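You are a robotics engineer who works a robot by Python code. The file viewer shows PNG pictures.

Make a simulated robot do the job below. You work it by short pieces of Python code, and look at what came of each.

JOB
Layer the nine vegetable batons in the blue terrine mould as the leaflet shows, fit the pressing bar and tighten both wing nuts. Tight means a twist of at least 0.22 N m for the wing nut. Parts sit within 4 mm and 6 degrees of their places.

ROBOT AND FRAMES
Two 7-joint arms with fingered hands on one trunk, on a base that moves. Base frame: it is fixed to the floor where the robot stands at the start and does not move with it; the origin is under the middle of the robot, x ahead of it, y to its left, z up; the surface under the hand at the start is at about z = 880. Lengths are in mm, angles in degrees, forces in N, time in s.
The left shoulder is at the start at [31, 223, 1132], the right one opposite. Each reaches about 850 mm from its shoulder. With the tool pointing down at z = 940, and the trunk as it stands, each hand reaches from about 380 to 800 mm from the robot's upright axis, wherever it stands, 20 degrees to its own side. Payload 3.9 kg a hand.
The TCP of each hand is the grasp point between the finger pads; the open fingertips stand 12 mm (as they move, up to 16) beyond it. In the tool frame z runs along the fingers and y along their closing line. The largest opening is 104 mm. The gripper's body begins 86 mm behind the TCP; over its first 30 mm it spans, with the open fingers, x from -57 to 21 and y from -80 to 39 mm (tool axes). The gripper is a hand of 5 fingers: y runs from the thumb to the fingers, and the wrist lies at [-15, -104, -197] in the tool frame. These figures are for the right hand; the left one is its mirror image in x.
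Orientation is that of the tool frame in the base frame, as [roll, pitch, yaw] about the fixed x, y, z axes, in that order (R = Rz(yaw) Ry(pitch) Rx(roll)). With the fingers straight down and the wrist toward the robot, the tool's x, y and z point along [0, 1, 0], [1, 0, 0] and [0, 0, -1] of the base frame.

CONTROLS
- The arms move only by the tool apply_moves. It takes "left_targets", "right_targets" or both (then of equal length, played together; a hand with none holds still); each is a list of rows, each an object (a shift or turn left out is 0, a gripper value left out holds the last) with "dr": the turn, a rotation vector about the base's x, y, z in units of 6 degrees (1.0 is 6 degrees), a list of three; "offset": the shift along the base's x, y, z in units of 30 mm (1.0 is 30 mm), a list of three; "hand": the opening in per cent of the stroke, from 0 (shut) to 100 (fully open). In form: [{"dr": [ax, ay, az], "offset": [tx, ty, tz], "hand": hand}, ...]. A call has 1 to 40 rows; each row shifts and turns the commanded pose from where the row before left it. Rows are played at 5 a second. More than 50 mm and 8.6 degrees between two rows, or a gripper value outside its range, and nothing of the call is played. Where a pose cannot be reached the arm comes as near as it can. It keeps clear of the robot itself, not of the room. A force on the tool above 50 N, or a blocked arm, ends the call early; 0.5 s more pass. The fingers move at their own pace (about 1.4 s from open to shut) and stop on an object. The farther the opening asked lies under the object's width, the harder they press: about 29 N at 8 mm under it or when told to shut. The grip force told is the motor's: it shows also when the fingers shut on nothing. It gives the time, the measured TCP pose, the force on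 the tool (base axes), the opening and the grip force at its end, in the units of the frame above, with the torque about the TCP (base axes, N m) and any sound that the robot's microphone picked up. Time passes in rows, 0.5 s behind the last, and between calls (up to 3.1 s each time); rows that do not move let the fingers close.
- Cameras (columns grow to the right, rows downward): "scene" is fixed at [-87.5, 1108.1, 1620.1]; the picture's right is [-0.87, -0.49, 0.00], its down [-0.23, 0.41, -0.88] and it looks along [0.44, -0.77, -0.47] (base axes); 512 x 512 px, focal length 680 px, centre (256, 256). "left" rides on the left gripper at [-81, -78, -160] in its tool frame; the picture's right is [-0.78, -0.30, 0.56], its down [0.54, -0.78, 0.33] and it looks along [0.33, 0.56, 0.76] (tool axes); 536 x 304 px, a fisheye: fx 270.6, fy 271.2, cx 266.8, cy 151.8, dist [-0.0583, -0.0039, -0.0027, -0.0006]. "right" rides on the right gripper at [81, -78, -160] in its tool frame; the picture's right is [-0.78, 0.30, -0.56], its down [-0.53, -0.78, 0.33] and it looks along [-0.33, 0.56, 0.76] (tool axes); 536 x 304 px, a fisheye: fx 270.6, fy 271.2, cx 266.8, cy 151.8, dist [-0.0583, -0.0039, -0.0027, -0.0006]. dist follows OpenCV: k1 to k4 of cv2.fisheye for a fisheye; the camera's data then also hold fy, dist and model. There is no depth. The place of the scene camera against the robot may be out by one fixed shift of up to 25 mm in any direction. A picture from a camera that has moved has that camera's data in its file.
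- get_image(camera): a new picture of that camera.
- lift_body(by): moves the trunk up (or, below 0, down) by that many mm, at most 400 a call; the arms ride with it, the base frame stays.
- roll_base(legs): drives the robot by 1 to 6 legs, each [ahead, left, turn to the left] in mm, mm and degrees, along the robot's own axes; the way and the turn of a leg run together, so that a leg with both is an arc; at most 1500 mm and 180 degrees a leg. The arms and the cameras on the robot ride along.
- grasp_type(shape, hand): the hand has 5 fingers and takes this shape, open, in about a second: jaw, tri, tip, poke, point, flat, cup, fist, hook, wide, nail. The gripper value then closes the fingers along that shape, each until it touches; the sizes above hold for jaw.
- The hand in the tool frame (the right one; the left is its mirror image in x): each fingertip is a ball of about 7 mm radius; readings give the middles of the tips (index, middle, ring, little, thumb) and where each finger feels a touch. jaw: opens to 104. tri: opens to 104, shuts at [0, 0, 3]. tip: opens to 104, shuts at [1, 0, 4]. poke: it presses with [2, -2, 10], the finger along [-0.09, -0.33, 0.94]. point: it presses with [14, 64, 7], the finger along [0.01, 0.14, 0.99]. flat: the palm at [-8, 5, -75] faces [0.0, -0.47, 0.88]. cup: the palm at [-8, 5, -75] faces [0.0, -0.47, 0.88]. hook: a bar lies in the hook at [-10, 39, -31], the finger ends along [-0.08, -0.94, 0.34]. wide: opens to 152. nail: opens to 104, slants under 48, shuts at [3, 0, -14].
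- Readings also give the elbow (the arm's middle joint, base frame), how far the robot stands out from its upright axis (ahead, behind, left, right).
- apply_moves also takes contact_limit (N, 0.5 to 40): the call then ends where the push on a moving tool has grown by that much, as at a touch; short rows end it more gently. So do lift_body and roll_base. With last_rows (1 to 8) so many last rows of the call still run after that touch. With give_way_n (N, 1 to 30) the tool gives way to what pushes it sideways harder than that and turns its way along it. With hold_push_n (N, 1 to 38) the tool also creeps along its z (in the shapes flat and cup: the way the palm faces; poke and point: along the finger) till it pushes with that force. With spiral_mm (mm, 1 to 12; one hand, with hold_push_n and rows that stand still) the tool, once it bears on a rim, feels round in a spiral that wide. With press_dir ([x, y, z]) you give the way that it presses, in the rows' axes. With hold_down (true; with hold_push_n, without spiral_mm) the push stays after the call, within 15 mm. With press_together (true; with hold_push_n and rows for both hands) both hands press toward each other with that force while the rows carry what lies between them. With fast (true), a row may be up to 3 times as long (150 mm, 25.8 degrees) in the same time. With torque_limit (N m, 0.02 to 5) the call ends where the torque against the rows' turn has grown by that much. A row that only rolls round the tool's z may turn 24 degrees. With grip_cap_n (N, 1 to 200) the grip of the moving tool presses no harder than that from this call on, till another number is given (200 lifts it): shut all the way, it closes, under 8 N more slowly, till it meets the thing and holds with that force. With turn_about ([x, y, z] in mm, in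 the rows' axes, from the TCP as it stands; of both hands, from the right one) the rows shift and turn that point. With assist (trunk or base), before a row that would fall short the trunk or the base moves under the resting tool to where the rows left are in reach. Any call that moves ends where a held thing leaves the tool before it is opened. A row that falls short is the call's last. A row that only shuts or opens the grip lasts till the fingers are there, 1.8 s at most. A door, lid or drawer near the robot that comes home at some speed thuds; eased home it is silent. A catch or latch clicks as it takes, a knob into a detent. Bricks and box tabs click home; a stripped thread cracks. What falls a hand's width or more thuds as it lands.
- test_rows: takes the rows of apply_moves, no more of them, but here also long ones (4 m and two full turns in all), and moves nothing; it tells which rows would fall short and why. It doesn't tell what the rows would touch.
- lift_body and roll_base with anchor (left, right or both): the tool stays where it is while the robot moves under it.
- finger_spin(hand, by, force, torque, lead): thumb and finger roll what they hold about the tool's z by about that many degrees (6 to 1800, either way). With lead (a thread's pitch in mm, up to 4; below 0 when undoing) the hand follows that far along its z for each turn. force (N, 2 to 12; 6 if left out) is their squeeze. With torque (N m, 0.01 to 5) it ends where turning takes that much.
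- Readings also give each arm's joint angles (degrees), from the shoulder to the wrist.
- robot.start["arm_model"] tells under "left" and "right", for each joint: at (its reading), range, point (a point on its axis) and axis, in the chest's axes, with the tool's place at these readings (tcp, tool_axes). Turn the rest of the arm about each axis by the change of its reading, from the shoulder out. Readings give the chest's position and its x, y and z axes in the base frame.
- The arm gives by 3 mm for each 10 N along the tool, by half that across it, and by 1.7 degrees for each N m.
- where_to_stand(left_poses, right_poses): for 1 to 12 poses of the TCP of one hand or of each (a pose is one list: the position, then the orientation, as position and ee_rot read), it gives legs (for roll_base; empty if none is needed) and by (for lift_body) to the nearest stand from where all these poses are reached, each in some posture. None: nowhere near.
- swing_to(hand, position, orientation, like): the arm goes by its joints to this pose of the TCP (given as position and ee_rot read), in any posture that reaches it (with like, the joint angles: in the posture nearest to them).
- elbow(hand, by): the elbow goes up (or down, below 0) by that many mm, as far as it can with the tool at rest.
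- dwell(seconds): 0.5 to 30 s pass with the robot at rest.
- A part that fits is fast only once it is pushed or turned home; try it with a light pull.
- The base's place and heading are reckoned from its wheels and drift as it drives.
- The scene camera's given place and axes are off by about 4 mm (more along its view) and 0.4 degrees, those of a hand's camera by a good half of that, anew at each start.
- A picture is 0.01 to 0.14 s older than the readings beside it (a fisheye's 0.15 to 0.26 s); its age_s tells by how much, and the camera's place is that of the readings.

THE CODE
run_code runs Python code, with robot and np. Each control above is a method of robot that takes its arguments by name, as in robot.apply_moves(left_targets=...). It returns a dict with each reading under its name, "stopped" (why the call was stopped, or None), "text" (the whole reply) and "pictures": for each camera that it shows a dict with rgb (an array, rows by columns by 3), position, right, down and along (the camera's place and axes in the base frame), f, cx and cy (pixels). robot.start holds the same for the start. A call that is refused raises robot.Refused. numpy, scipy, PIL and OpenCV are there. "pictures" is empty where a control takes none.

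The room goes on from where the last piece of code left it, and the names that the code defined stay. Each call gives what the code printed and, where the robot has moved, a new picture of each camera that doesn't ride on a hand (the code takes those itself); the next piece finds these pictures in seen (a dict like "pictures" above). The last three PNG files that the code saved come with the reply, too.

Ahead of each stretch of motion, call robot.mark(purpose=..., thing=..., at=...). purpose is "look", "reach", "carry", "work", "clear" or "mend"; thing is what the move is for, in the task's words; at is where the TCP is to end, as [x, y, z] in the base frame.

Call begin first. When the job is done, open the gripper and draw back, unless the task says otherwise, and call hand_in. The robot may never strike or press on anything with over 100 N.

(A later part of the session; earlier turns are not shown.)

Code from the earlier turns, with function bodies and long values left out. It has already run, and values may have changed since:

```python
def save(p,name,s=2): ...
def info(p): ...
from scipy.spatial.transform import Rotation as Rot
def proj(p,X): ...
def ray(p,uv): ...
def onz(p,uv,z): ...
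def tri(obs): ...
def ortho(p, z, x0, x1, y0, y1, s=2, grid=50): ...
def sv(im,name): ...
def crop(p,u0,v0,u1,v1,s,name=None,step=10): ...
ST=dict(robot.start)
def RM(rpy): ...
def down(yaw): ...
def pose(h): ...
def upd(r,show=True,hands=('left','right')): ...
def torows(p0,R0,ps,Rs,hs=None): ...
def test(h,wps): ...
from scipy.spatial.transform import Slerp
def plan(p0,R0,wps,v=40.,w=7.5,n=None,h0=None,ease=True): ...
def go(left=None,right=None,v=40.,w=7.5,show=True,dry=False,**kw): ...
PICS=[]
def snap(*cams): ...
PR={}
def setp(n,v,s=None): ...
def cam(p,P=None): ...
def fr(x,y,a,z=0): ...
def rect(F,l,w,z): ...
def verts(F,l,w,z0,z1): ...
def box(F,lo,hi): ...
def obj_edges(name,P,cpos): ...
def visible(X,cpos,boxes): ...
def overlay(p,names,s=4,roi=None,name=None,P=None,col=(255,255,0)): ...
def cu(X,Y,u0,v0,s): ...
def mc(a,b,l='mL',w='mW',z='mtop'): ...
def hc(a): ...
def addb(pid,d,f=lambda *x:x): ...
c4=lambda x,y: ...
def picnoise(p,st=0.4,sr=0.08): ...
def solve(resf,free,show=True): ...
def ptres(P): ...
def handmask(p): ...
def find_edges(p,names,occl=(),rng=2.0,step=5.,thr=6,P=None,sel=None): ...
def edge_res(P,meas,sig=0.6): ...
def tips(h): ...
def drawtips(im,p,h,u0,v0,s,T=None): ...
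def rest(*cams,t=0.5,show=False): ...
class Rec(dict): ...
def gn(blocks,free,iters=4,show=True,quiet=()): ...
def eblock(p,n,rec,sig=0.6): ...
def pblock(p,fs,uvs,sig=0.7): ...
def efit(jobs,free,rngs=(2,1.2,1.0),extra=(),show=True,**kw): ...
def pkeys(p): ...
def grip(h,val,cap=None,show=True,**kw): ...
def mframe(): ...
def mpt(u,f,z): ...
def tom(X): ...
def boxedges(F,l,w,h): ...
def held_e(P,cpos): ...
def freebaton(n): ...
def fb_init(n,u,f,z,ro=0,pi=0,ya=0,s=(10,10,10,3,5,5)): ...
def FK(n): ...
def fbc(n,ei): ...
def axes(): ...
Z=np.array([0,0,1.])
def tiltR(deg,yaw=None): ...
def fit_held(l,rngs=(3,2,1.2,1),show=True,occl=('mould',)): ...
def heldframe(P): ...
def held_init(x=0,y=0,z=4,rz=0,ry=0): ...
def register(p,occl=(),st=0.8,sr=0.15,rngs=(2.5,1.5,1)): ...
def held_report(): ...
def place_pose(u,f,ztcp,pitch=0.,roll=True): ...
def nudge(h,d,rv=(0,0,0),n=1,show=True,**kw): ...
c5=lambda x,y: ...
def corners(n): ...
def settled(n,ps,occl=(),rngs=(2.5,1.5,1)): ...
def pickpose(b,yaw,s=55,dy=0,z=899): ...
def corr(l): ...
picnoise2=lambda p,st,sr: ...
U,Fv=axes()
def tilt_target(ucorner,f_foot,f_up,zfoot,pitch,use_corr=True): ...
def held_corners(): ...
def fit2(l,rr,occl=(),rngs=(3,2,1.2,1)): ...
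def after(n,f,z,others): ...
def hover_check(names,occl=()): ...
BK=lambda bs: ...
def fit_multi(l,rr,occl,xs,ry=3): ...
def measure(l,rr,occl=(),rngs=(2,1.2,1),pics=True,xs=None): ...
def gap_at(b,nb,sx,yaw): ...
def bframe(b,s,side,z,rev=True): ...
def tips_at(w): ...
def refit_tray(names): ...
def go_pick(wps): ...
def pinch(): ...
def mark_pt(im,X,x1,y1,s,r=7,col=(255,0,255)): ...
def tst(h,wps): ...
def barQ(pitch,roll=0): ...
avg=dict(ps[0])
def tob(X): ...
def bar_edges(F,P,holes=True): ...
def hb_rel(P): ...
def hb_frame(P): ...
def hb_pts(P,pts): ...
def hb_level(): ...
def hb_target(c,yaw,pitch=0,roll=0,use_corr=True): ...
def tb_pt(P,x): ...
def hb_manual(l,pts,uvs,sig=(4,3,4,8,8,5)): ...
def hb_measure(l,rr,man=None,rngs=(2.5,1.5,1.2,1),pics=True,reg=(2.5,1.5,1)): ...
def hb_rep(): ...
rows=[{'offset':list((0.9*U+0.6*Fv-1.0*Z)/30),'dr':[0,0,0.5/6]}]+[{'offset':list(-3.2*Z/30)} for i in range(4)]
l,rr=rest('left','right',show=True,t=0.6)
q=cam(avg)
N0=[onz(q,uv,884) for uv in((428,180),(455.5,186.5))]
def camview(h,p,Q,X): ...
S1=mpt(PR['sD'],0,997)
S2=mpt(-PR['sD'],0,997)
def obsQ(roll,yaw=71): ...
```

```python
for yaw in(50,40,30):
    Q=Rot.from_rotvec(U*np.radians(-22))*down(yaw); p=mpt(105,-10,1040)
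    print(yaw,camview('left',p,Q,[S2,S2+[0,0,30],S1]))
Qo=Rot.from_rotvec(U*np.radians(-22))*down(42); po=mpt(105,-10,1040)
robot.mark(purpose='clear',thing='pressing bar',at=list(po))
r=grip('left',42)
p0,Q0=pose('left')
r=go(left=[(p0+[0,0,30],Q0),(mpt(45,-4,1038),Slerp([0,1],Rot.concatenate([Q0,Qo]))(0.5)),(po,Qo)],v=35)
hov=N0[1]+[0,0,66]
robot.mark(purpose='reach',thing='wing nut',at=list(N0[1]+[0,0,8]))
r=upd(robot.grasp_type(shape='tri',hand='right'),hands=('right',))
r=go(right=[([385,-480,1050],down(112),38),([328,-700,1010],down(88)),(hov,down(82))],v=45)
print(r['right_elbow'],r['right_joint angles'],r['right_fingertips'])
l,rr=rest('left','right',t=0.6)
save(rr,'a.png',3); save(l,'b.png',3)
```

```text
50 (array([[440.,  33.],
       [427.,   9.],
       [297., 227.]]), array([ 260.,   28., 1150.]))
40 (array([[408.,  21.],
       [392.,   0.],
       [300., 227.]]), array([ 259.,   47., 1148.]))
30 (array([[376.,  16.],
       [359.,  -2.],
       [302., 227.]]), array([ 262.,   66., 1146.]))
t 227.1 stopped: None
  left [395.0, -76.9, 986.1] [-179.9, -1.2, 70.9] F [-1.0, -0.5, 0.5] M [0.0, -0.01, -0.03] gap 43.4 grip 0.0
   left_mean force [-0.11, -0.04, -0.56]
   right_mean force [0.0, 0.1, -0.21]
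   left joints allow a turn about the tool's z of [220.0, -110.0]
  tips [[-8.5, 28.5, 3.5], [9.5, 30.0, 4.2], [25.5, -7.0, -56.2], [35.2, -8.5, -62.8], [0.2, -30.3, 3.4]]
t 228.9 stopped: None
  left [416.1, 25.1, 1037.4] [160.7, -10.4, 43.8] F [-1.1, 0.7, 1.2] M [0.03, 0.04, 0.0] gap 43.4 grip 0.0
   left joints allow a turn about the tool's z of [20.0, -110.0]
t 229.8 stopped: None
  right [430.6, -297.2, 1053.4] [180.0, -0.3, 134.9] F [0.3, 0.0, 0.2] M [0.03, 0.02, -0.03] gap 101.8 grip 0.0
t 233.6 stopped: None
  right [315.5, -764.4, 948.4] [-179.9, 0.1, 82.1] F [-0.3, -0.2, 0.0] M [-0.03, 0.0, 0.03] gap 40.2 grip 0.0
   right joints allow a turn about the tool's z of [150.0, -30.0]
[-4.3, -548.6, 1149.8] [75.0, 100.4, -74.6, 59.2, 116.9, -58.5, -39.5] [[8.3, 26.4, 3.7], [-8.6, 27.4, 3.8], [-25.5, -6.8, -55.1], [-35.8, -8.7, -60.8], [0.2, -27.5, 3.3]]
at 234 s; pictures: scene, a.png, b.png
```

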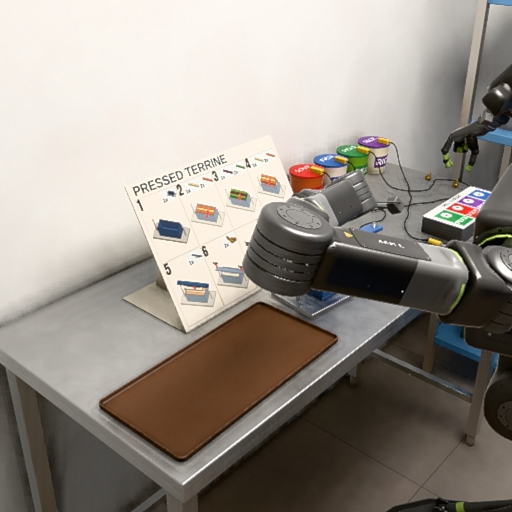

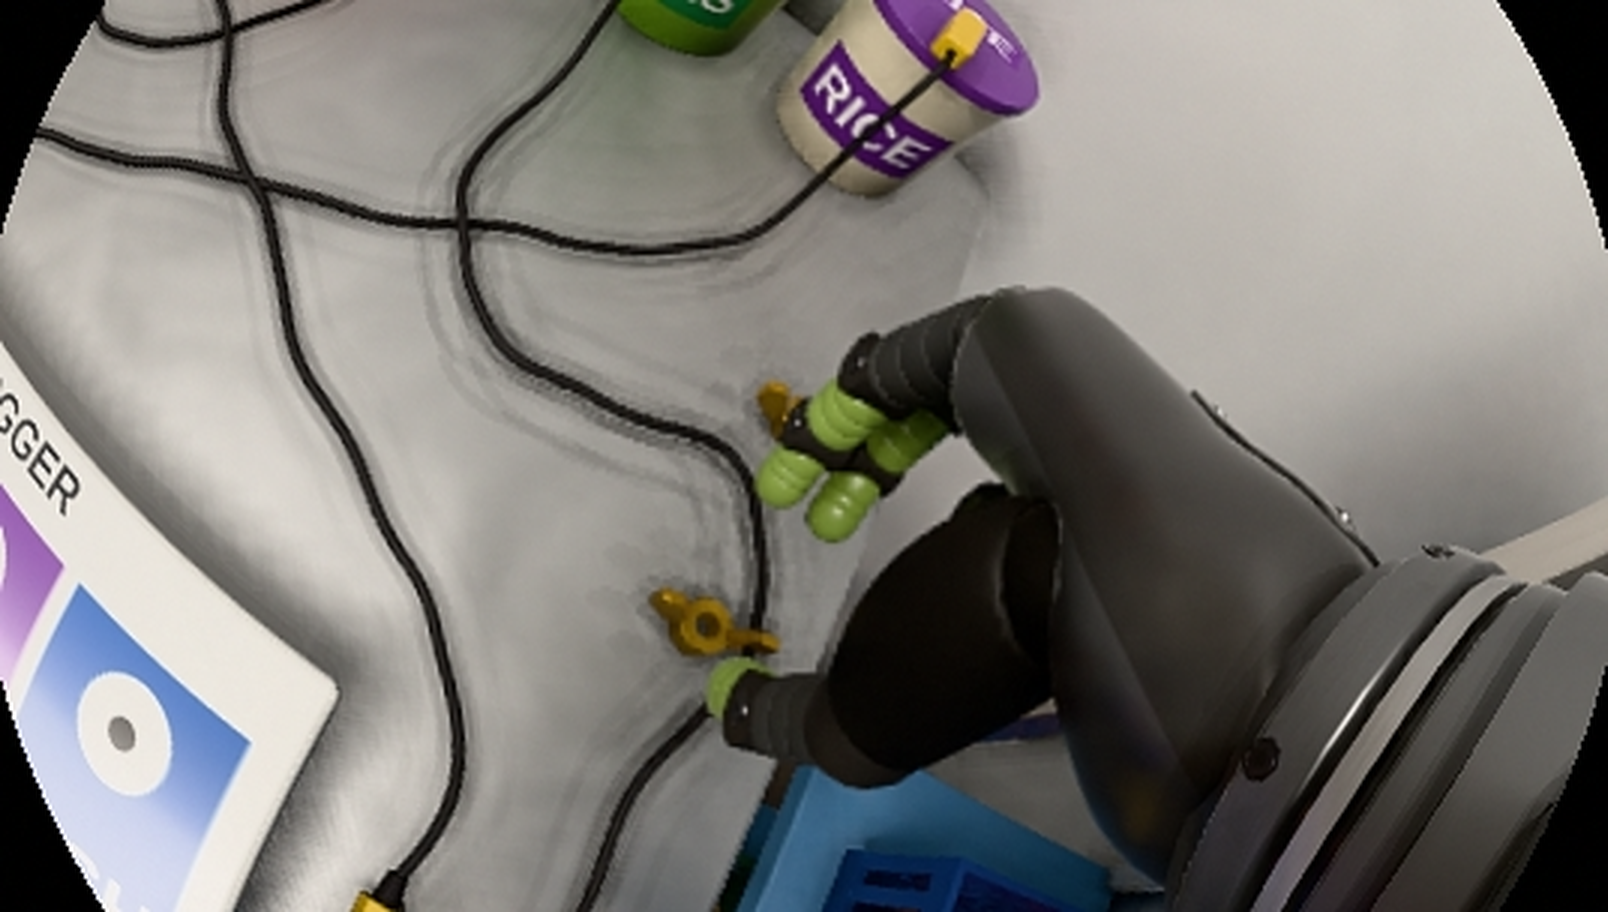

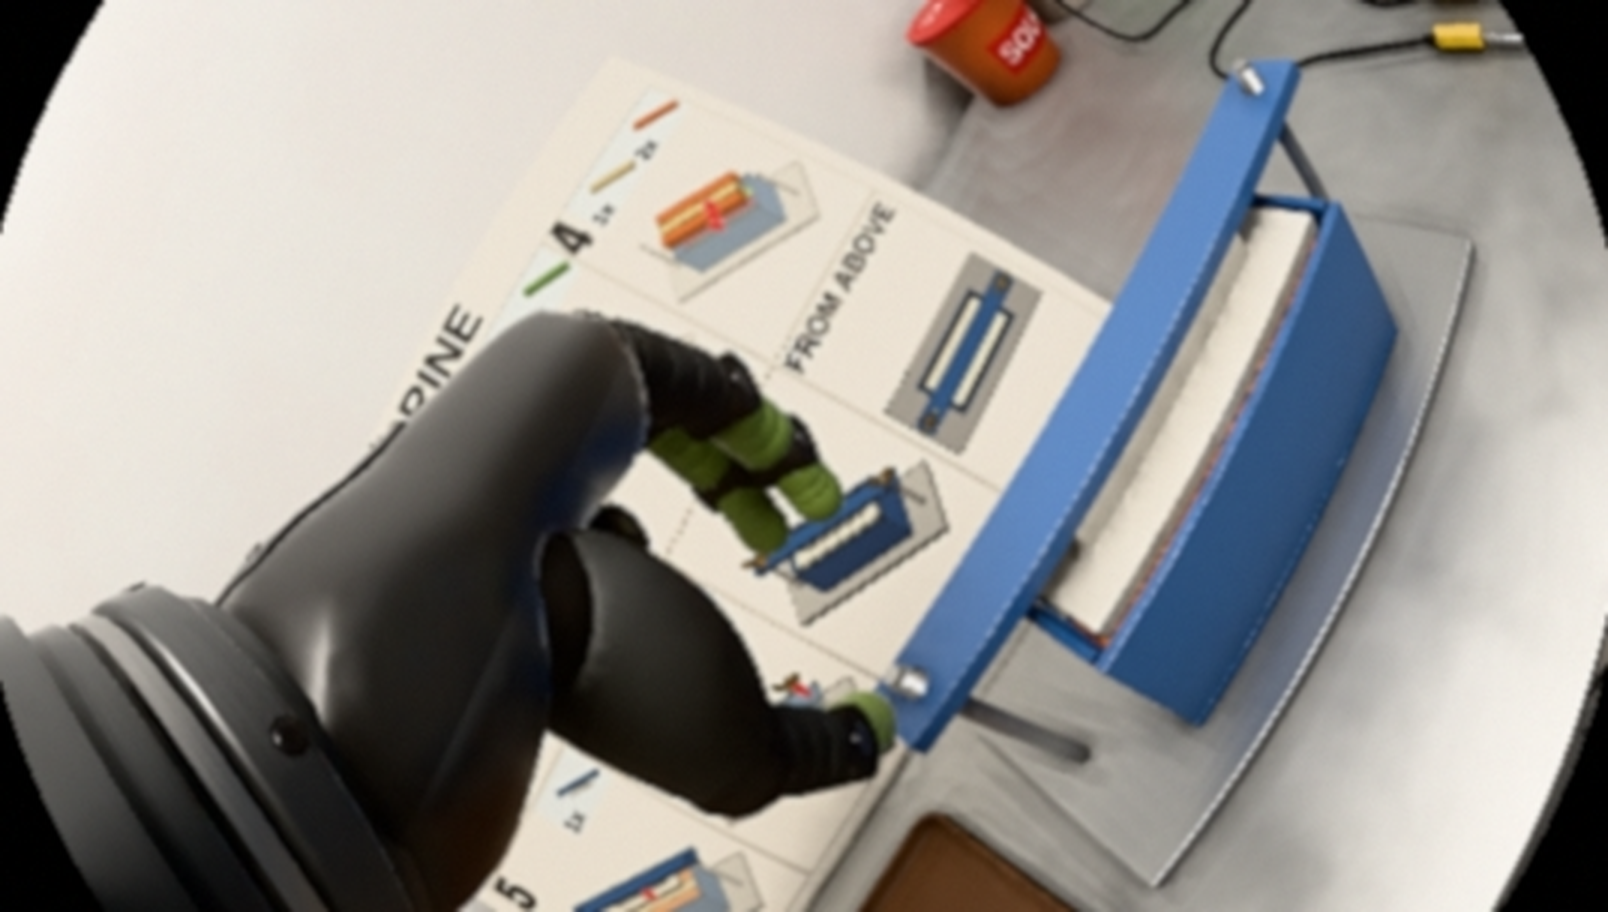

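```python
r1=rr; l1=l
rs=[snap('right') for i in range(4)]; r1=dict(rr); r1['rgb']=np.mean([p['rgb'].astype(float) for p in rs+[rr]],0).astype(np.uint8)
crop(r1,205,180,275,235,20,'a.png',step=5)
qr=cam(r1)
print(tri([(qr,(236,208)),(q,(454.6,183.5))]))
sv(ortho(qr,885,260,430,-850,-700,s=6,grid=10),'b.png')
crop(PICS[3],0,0,536,304,3,'c.png',step=20)
```

```text
(array([ 320.72, -774.92,  889.16]), [np.float64(0.8), np.float64(0.8)])
at 234 s; pictures: a.png, b.png, c.png
```

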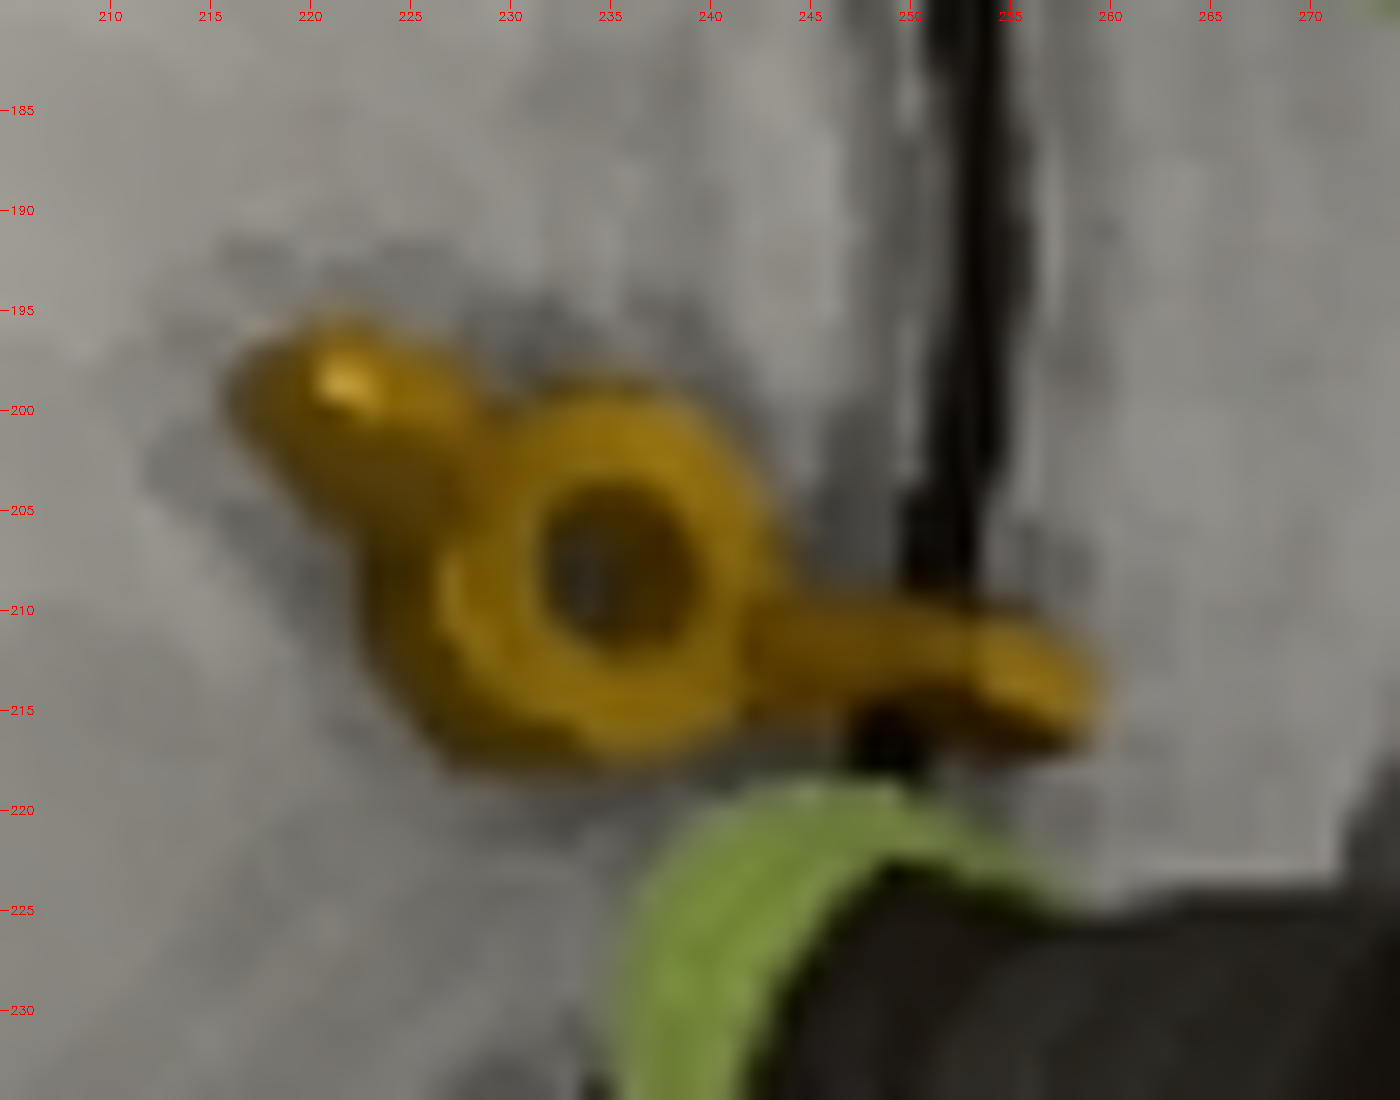

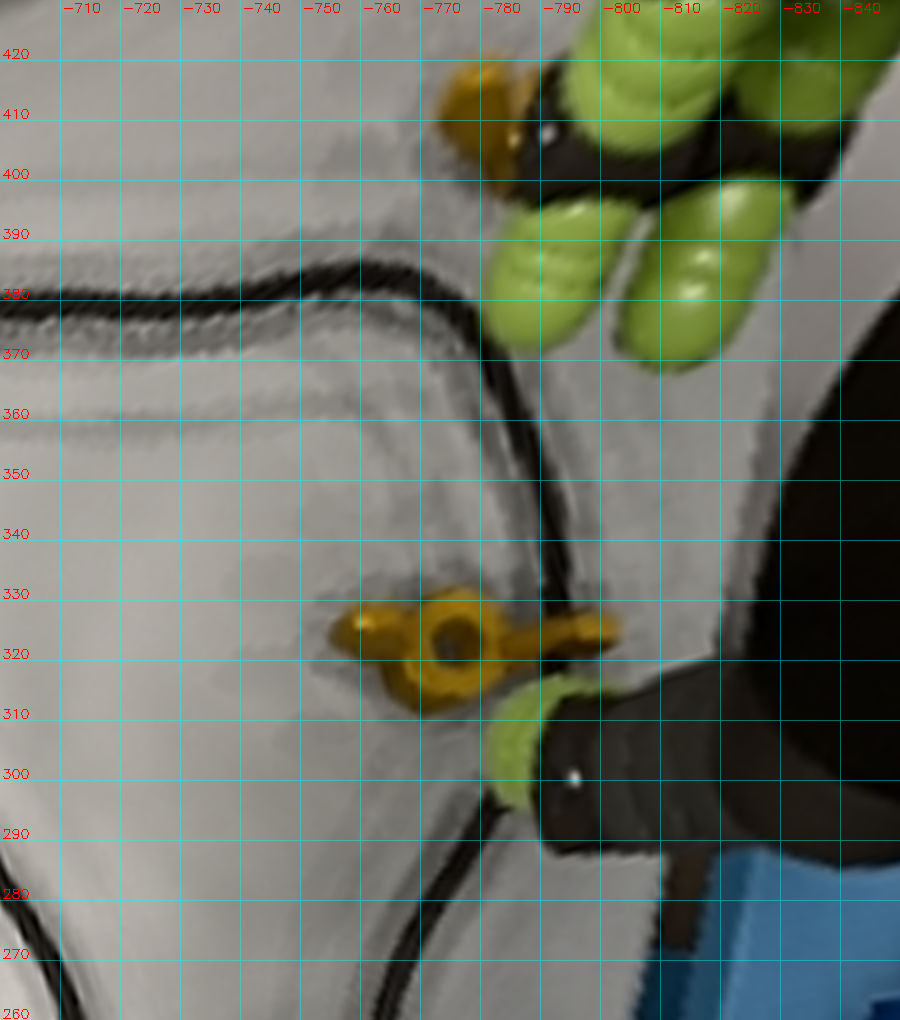

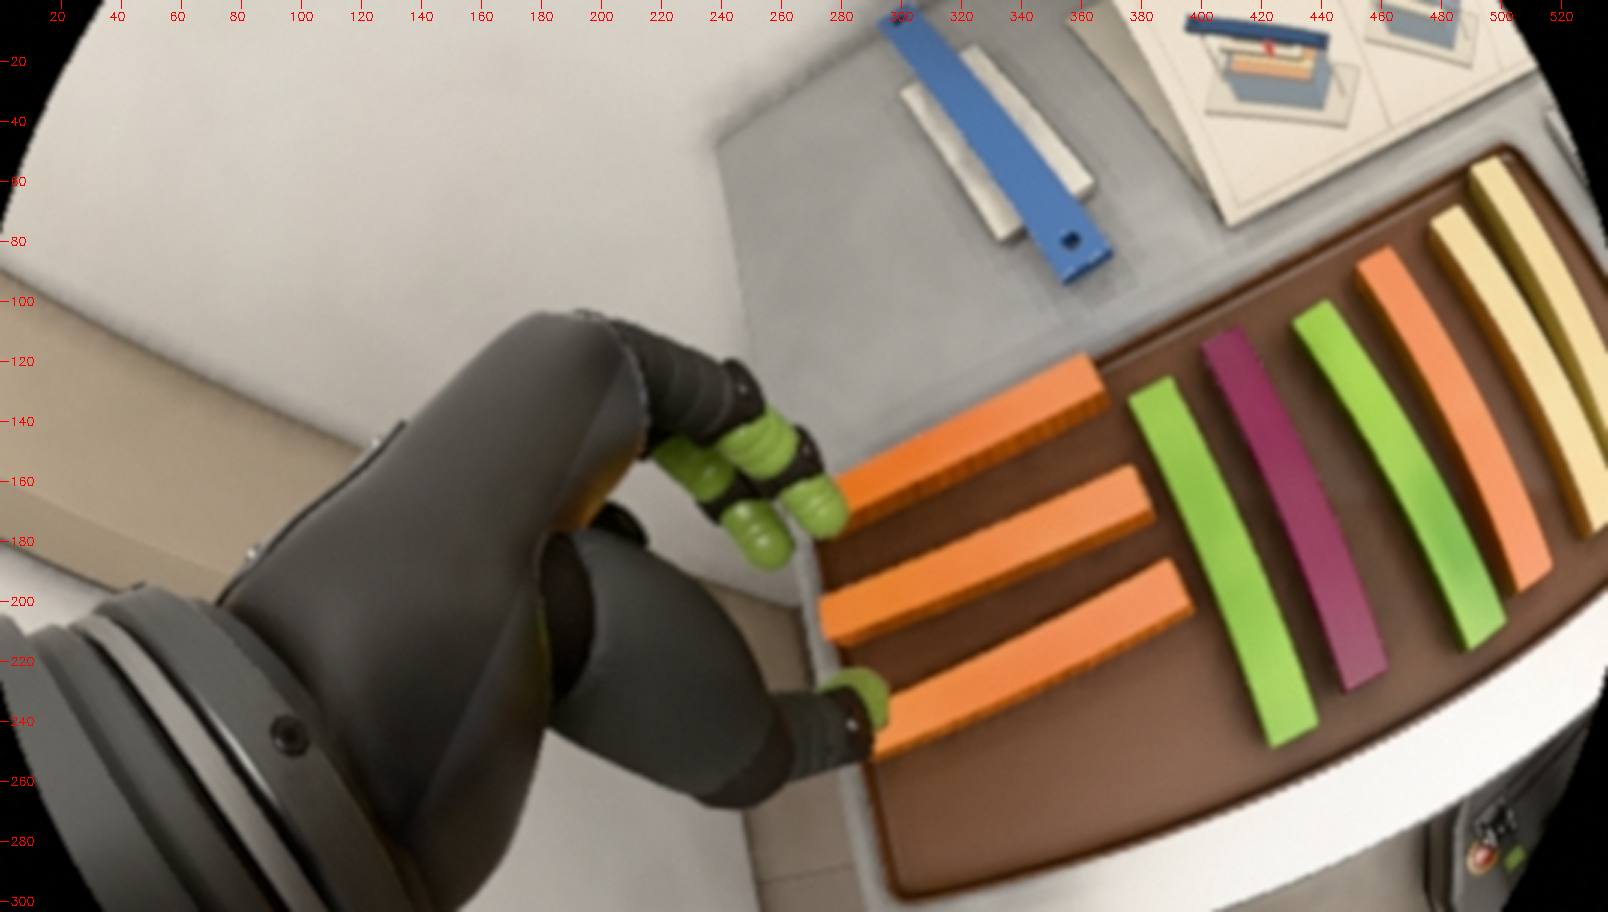

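```python
TZ=881.
top=onz(qr,(235.2,208),TZ+8.6); print(top)
for z in (895,898,901):
    a=onz(qr,(221.5,198.8),z); b=onz(qr,(256,212.7),z); print(z,(a+b)/2,np.linalg.norm(a-b),np.degrees(np.arctan2(*(a-b)[1::-1])))
Qn=down(90); gn_=np.array([top[0],top[1],TZ+11])-Qn.apply([0,1.25,0])
robot.mark(purpose='reach',thing='wing nut',at=list(gn_))
r=go(right=[(gn_+[0,0,25],Qn,27),(gn_+[0,0,5],Qn)],v=22)
rr=rest('right',show=True,t=0.6); print(ST['right_fingertips'])
sv(drawtips(crop(rr,205,150,320,260,12),rr,'right',205,150,12),'a.png')
```

```text
[ 321.1  -773.96  889.6 ]
895 [ 322.53 -775.    895.  ] 37.06059536849065 89.8357228099334
898 [ 321.5  -773.62  898.  ] 36.54535567436091 89.83572280993347
901 [ 320.47 -772.25  901.  ] 36.03011598023129 89.83572280993343
t 235.5 stopped: None
  right [320.4, -772.1, 898.7] [-180.0, -0.1, 89.7] F [-0.2, 0.2, -0.4] M [-0.03, 0.03, -0.02] gap 25.9 grip 0.1
   right joints allow a turn about the tool's z of [160.0, -10.0]
t 236.1 stopped: None
  left [415.8, 25.2, 1037.2] [160.7, -10.5, 43.8] F [0.3, -0.1, -0.6] M [0.01, -0.01, -0.02] gap 43.4 grip 0.1
  right [320.5, -772.1, 899.0] [-180.0, -0.1, 89.7] F [0.4, 0.4, -0.7] M [0.01, 0.03, 0.02] gap 27.1 grip 0.0
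   left_mean force [0.12, -0.09, -0.44]
   right_mean force [0.24, -0.16, 0.0]
[[9.3, 20.5, 3.9], [-8.1, 20.4, 4.4], [-25.5, -6.8, -55.1], [-35.6, -8.1, -62.2], [0.0, -22.2, 2.9]]
at 236 s; pictures: scene, a.png
```

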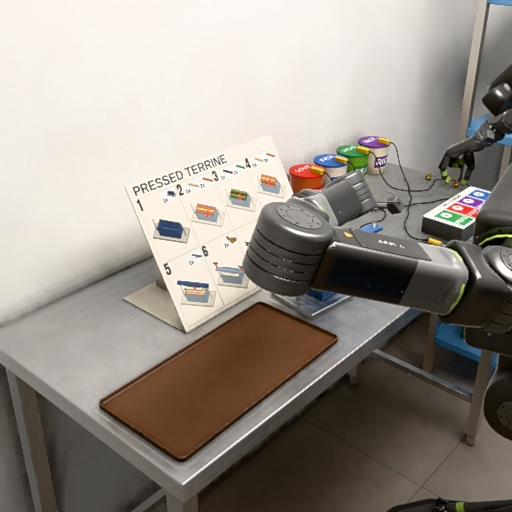

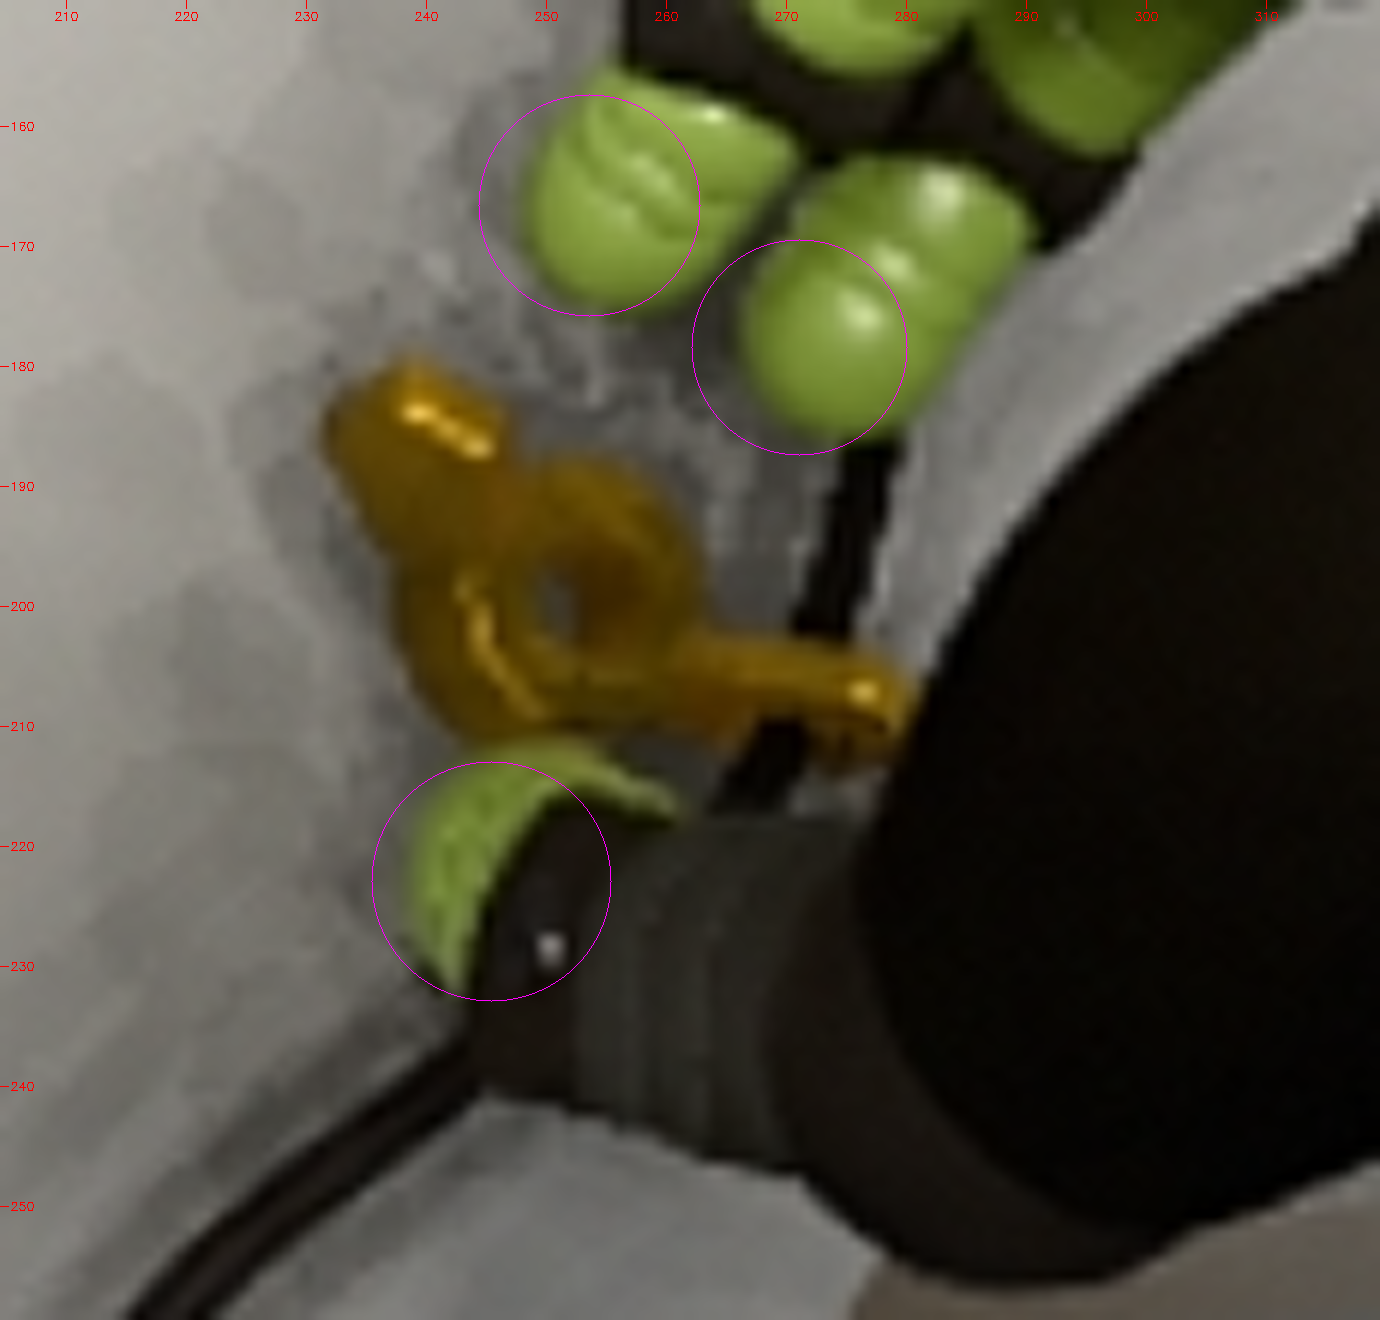

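```python
r2=rr
RC0={k:PR[k] for k in PR if k.startswith('right_')}
for i in range(3): setp(f'rightB_t{i}',0,1.5); setp(f'rightB_r{i}',RC0[f'right_r{i}']*0.5,0.2)
def B_(p): p=dict(p); p['cam']='rightB'; return p
def tool_pts(p,T): a,Q=p['tcp']; return a+Q.apply(np.array(T,float))
T2=[(8.5,20.6,4.1),(-8.5,21.2,4.1),(0,-21.7,3.3)]
r2b=B_(r2); X=tool_pts(r2,T2)
print(proj(cam(r2b),X))
gn([pblock(r2b,[(lambda P,x=x:x) for x in X],[(256.8,167.3),(275,177.7),(248.5,221.2)])],['rightB_t0','rightB_t1'],4)
print(proj(cam(r2b),X))
q2=cam(r2b); q1=cam(B_(r1))
print('triang',tri([(q1,(235.2,208)),(q2,(253.4,199))]))
for z in(888,889.6,891):
    X=onz(q2,(253.4,199),z); print(z,X,r2['tcp'][1].inv().apply(X-r2['tcp'][0]))
```

```text
[[257.8  171.52]
 [275.29 181.94]
 [249.2  226.75]]
n 6 med 0.255 rightB_t0=0.46±0.30 rightB_t1=3.36±0.31
[[257.18 167.07]
 [274.71 177.65]
 [248.48 222.17]]
triang (array([ 323.67, -776.44,  879.81]), [np.float64(0.3), np.float64(0.3)])
888 [ 319.87 -772.98  888.  ] [-0.9  -0.63 11.  ]
889.6 [ 319.12 -772.24  889.6 ] [-0.17 -1.38  9.4 ]
891 [ 318.47 -771.6   891.  ] [ 0.47 -2.03  8.  ]
at 236 s; pictures: none, as the robot has not moved
```

```python
rows=[{'offset':[-2.4/30,-0.2/30,-3/30]},{'offset':[0,0,-2.5/30]},{'offset':[0,0,-2.5/30]},{'offset':[0,0,-2/30]}]
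r=upd(robot.apply_moves(right_targets=rows,contact_limit=1.8),hands=('right',))
rr=rest('right',show=True,t=0.6); print(ST['right_fingertips'])
sv(drawtips(crop(rr,205,150,320,260,12),B_(rr),'right',205,150,12),'a.png')
```

```text
t 237.5 stopped: stopped in row 4 (right hand): the force on the tool changed by as much as was asked; the commanded pose now lies on the row's line, as far along as the tool got
  right [317.1, -772.9, 893.5] [179.9, -0.1, 89.7] F [-0.4, 1.0, 0.8] M [-0.01, 0.03, 0.0] gap 27.9 grip 0.1
   right joints allow a turn about the tool's z of [160.0, -10.0]
   stopped in row 4 (right hand) the force on the tool changed by as much as was asked; the commanded pose now lies on the row's line, as far along as the tool got
t 238.1 stopped: None
  left [415.7, 25.2, 1037.2] [160.7, -10.5, 43.8] F [-0.9, -0.6, 0.7] M [0.0, -0.01, 0.0] gap 43.4 grip 0.0
  right [317.0, -772.8, 893.5] [-179.9, -0.1, 89.6] F [-0.4, -0.5, 0.1] M [-0.02, -0.02, -0.02] gap 27.8 grip 0.0
   left_mean force [0.09, -0.13, 0.07]
   right_mean force [0.1, -0.02, 0.05]
[[8.4, 21.4, 4.0], [-8.1, 20.4, 4.4], [-25.5, -6.8, -55.1], [-35.6, -8.1, -62.2], [0.0, -22.2, 2.9]]
at 238 s; pictures: scene, a.png
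```

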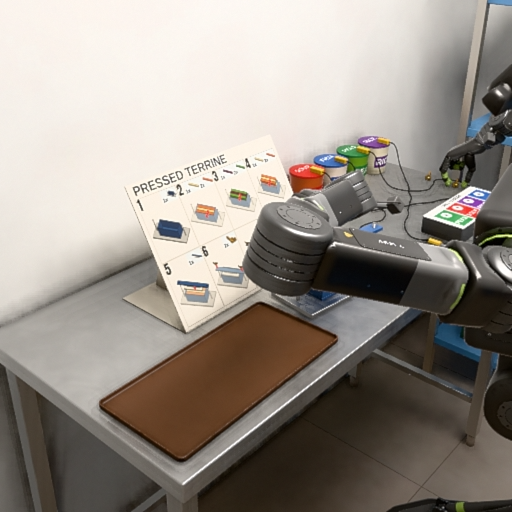

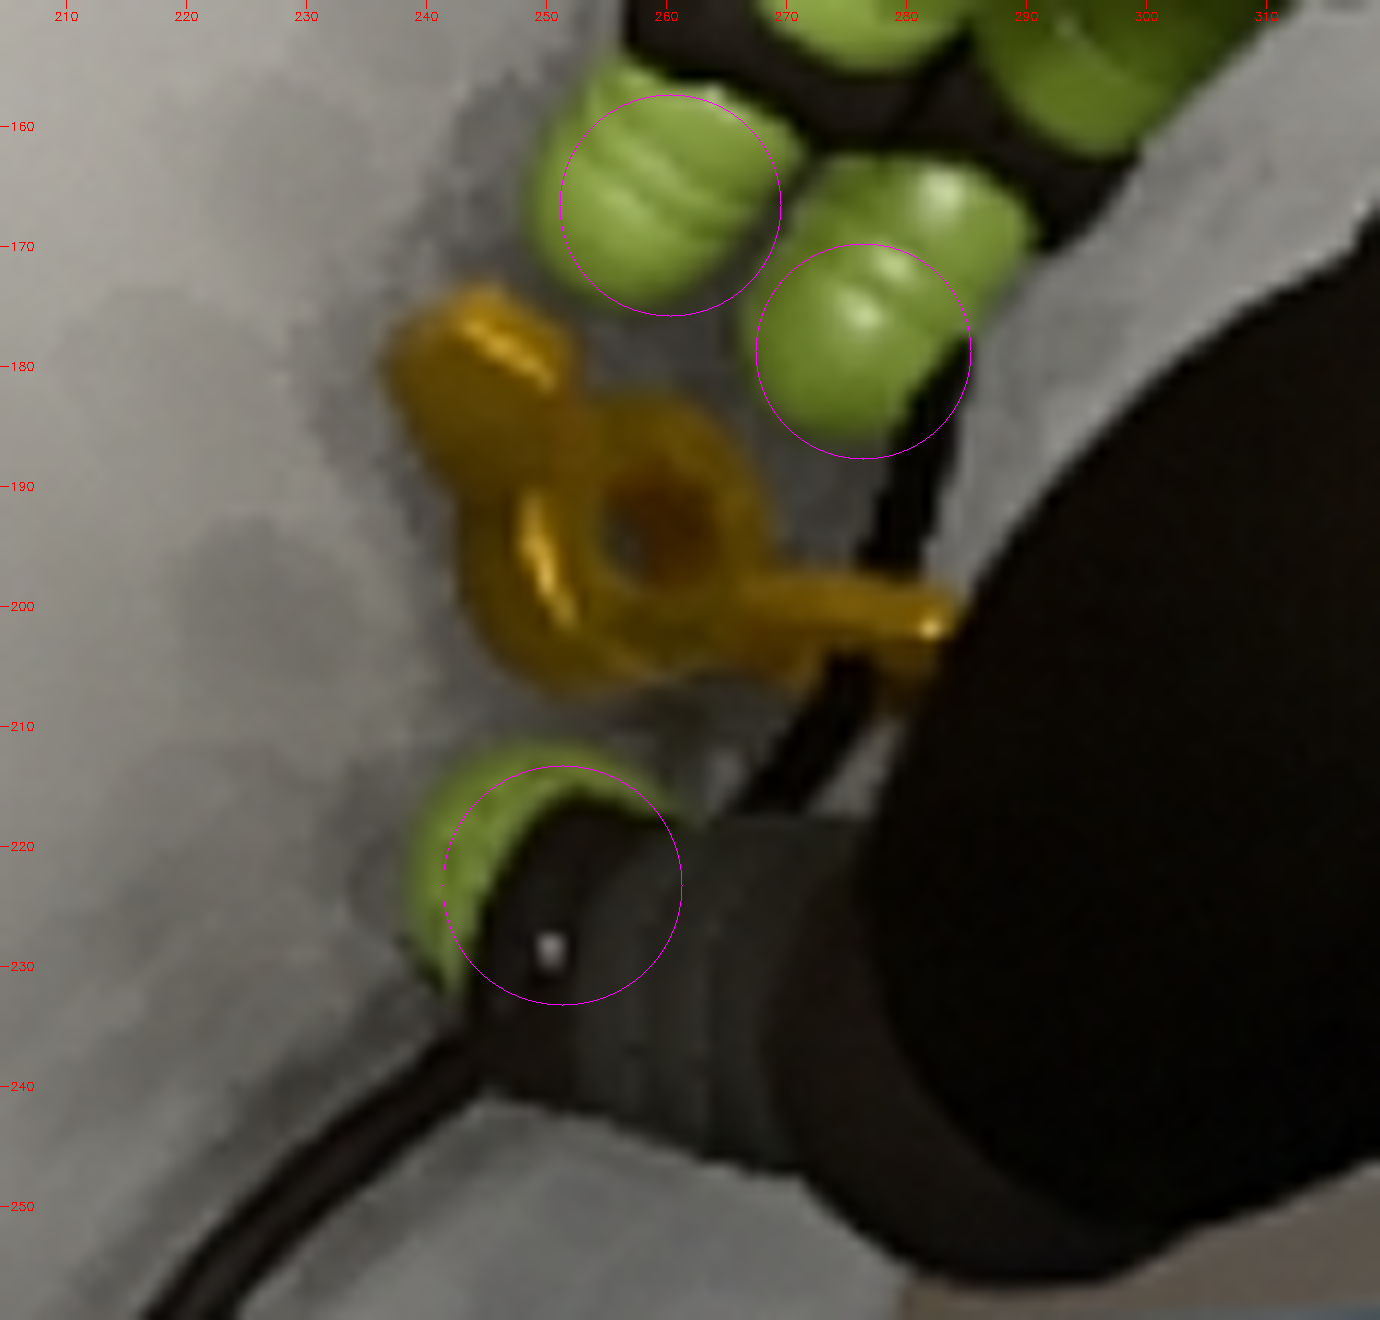

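```python
r3=rr
r=grip('right',0,12)
rr=rest('right',t=0.5); r4=rr
crop(rr,205,150,320,260,12,'a.png')
ok=all(r['right_touch'][i] is not None for i in(0,1,4)) and abs(r['right_force'][2])<2.5
print(ok)
if ok:
    robot.mark(purpose='carry',thing='wing nut',at=list(S2+[0,0,11]))
    r=upd(robot.apply_moves(right_targets=[{'offset':[0,0.5/30,4/30]},{'offset':[0,1.5/30,10/30]},{'offset':[0,3/30,18/30]},{'offset':[0,4/30,14/30]}],contact_limit=4),hands=('right',))
    rr=rest('right',t=0.5,show=True); r5=rr
    crop(rr,170,100,370,300,7,'b.png')
```

```text
t 239.6 stopped: None
  right [317.1, -772.8, 893.4] [-179.8, -0.1, 89.6] F [0.0, 1.0, 0.7] M [0.02, -0.03, 0.01] gap 9.7 grip 9.7
   left_mean force [0.19, 0.15, -0.06]
   right_mean force [0.07, -0.12, 0.55]
   right_touch [[5.4, 6.3, 4.3], [-7.1, 6.4, 3.8], None, None, [-0.8, -10.5, 4.7]]
   right joints allow a turn about the tool's z of [160.0, -10.0]
  tips [[9.4, 8.6, 3.6], [-8.3, 10.6, 4.1], [-25.5, -7.3, -59.5], [-35.7, -7.1, -66.1], [0.2, -14.8, 3.9]]
True
t 242.5 stopped: None
  right [316.6, -765.4, 938.7] [-179.9, -0.1, 89.7] F [-0.4, -0.2, 0.0] M [-0.01, 0.03, -0.01] gap 8.8 grip 11.8
   right_touch [[4.7, 5.2, 3.8], [-6.5, 6.7, 3.7], None, None, [-2.2, -9.4, 2.8]]
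   right joints allow a turn about the tool's z of [160.0, -20.0]
t 243.0 stopped: None
  left [415.7, 25.1, 1037.2] [160.7, -10.5, 43.8] F [0.3, 0.1, -0.3] M [0.0, -0.02, -0.01] gap 43.4 grip 0.1
  right [317.0, -765.4, 938.6] [-179.9, -0.1, 89.7] F [0.0, 0.0, 0.6] M [-0.02, 0.0, -0.01] gap 8.8 grip 11.6
   left_mean force [0.16, 0.21, -0.33]
   right_mean force [-0.37, 0.19, -0.21]
   right_touch [[4.6, 5.3, 3.4], [-6.4, 6.2, 4.6], None, None, [-1.7, -8.7, 3.4]]
at 243 s; pictures: scene, a.png, b.png
```

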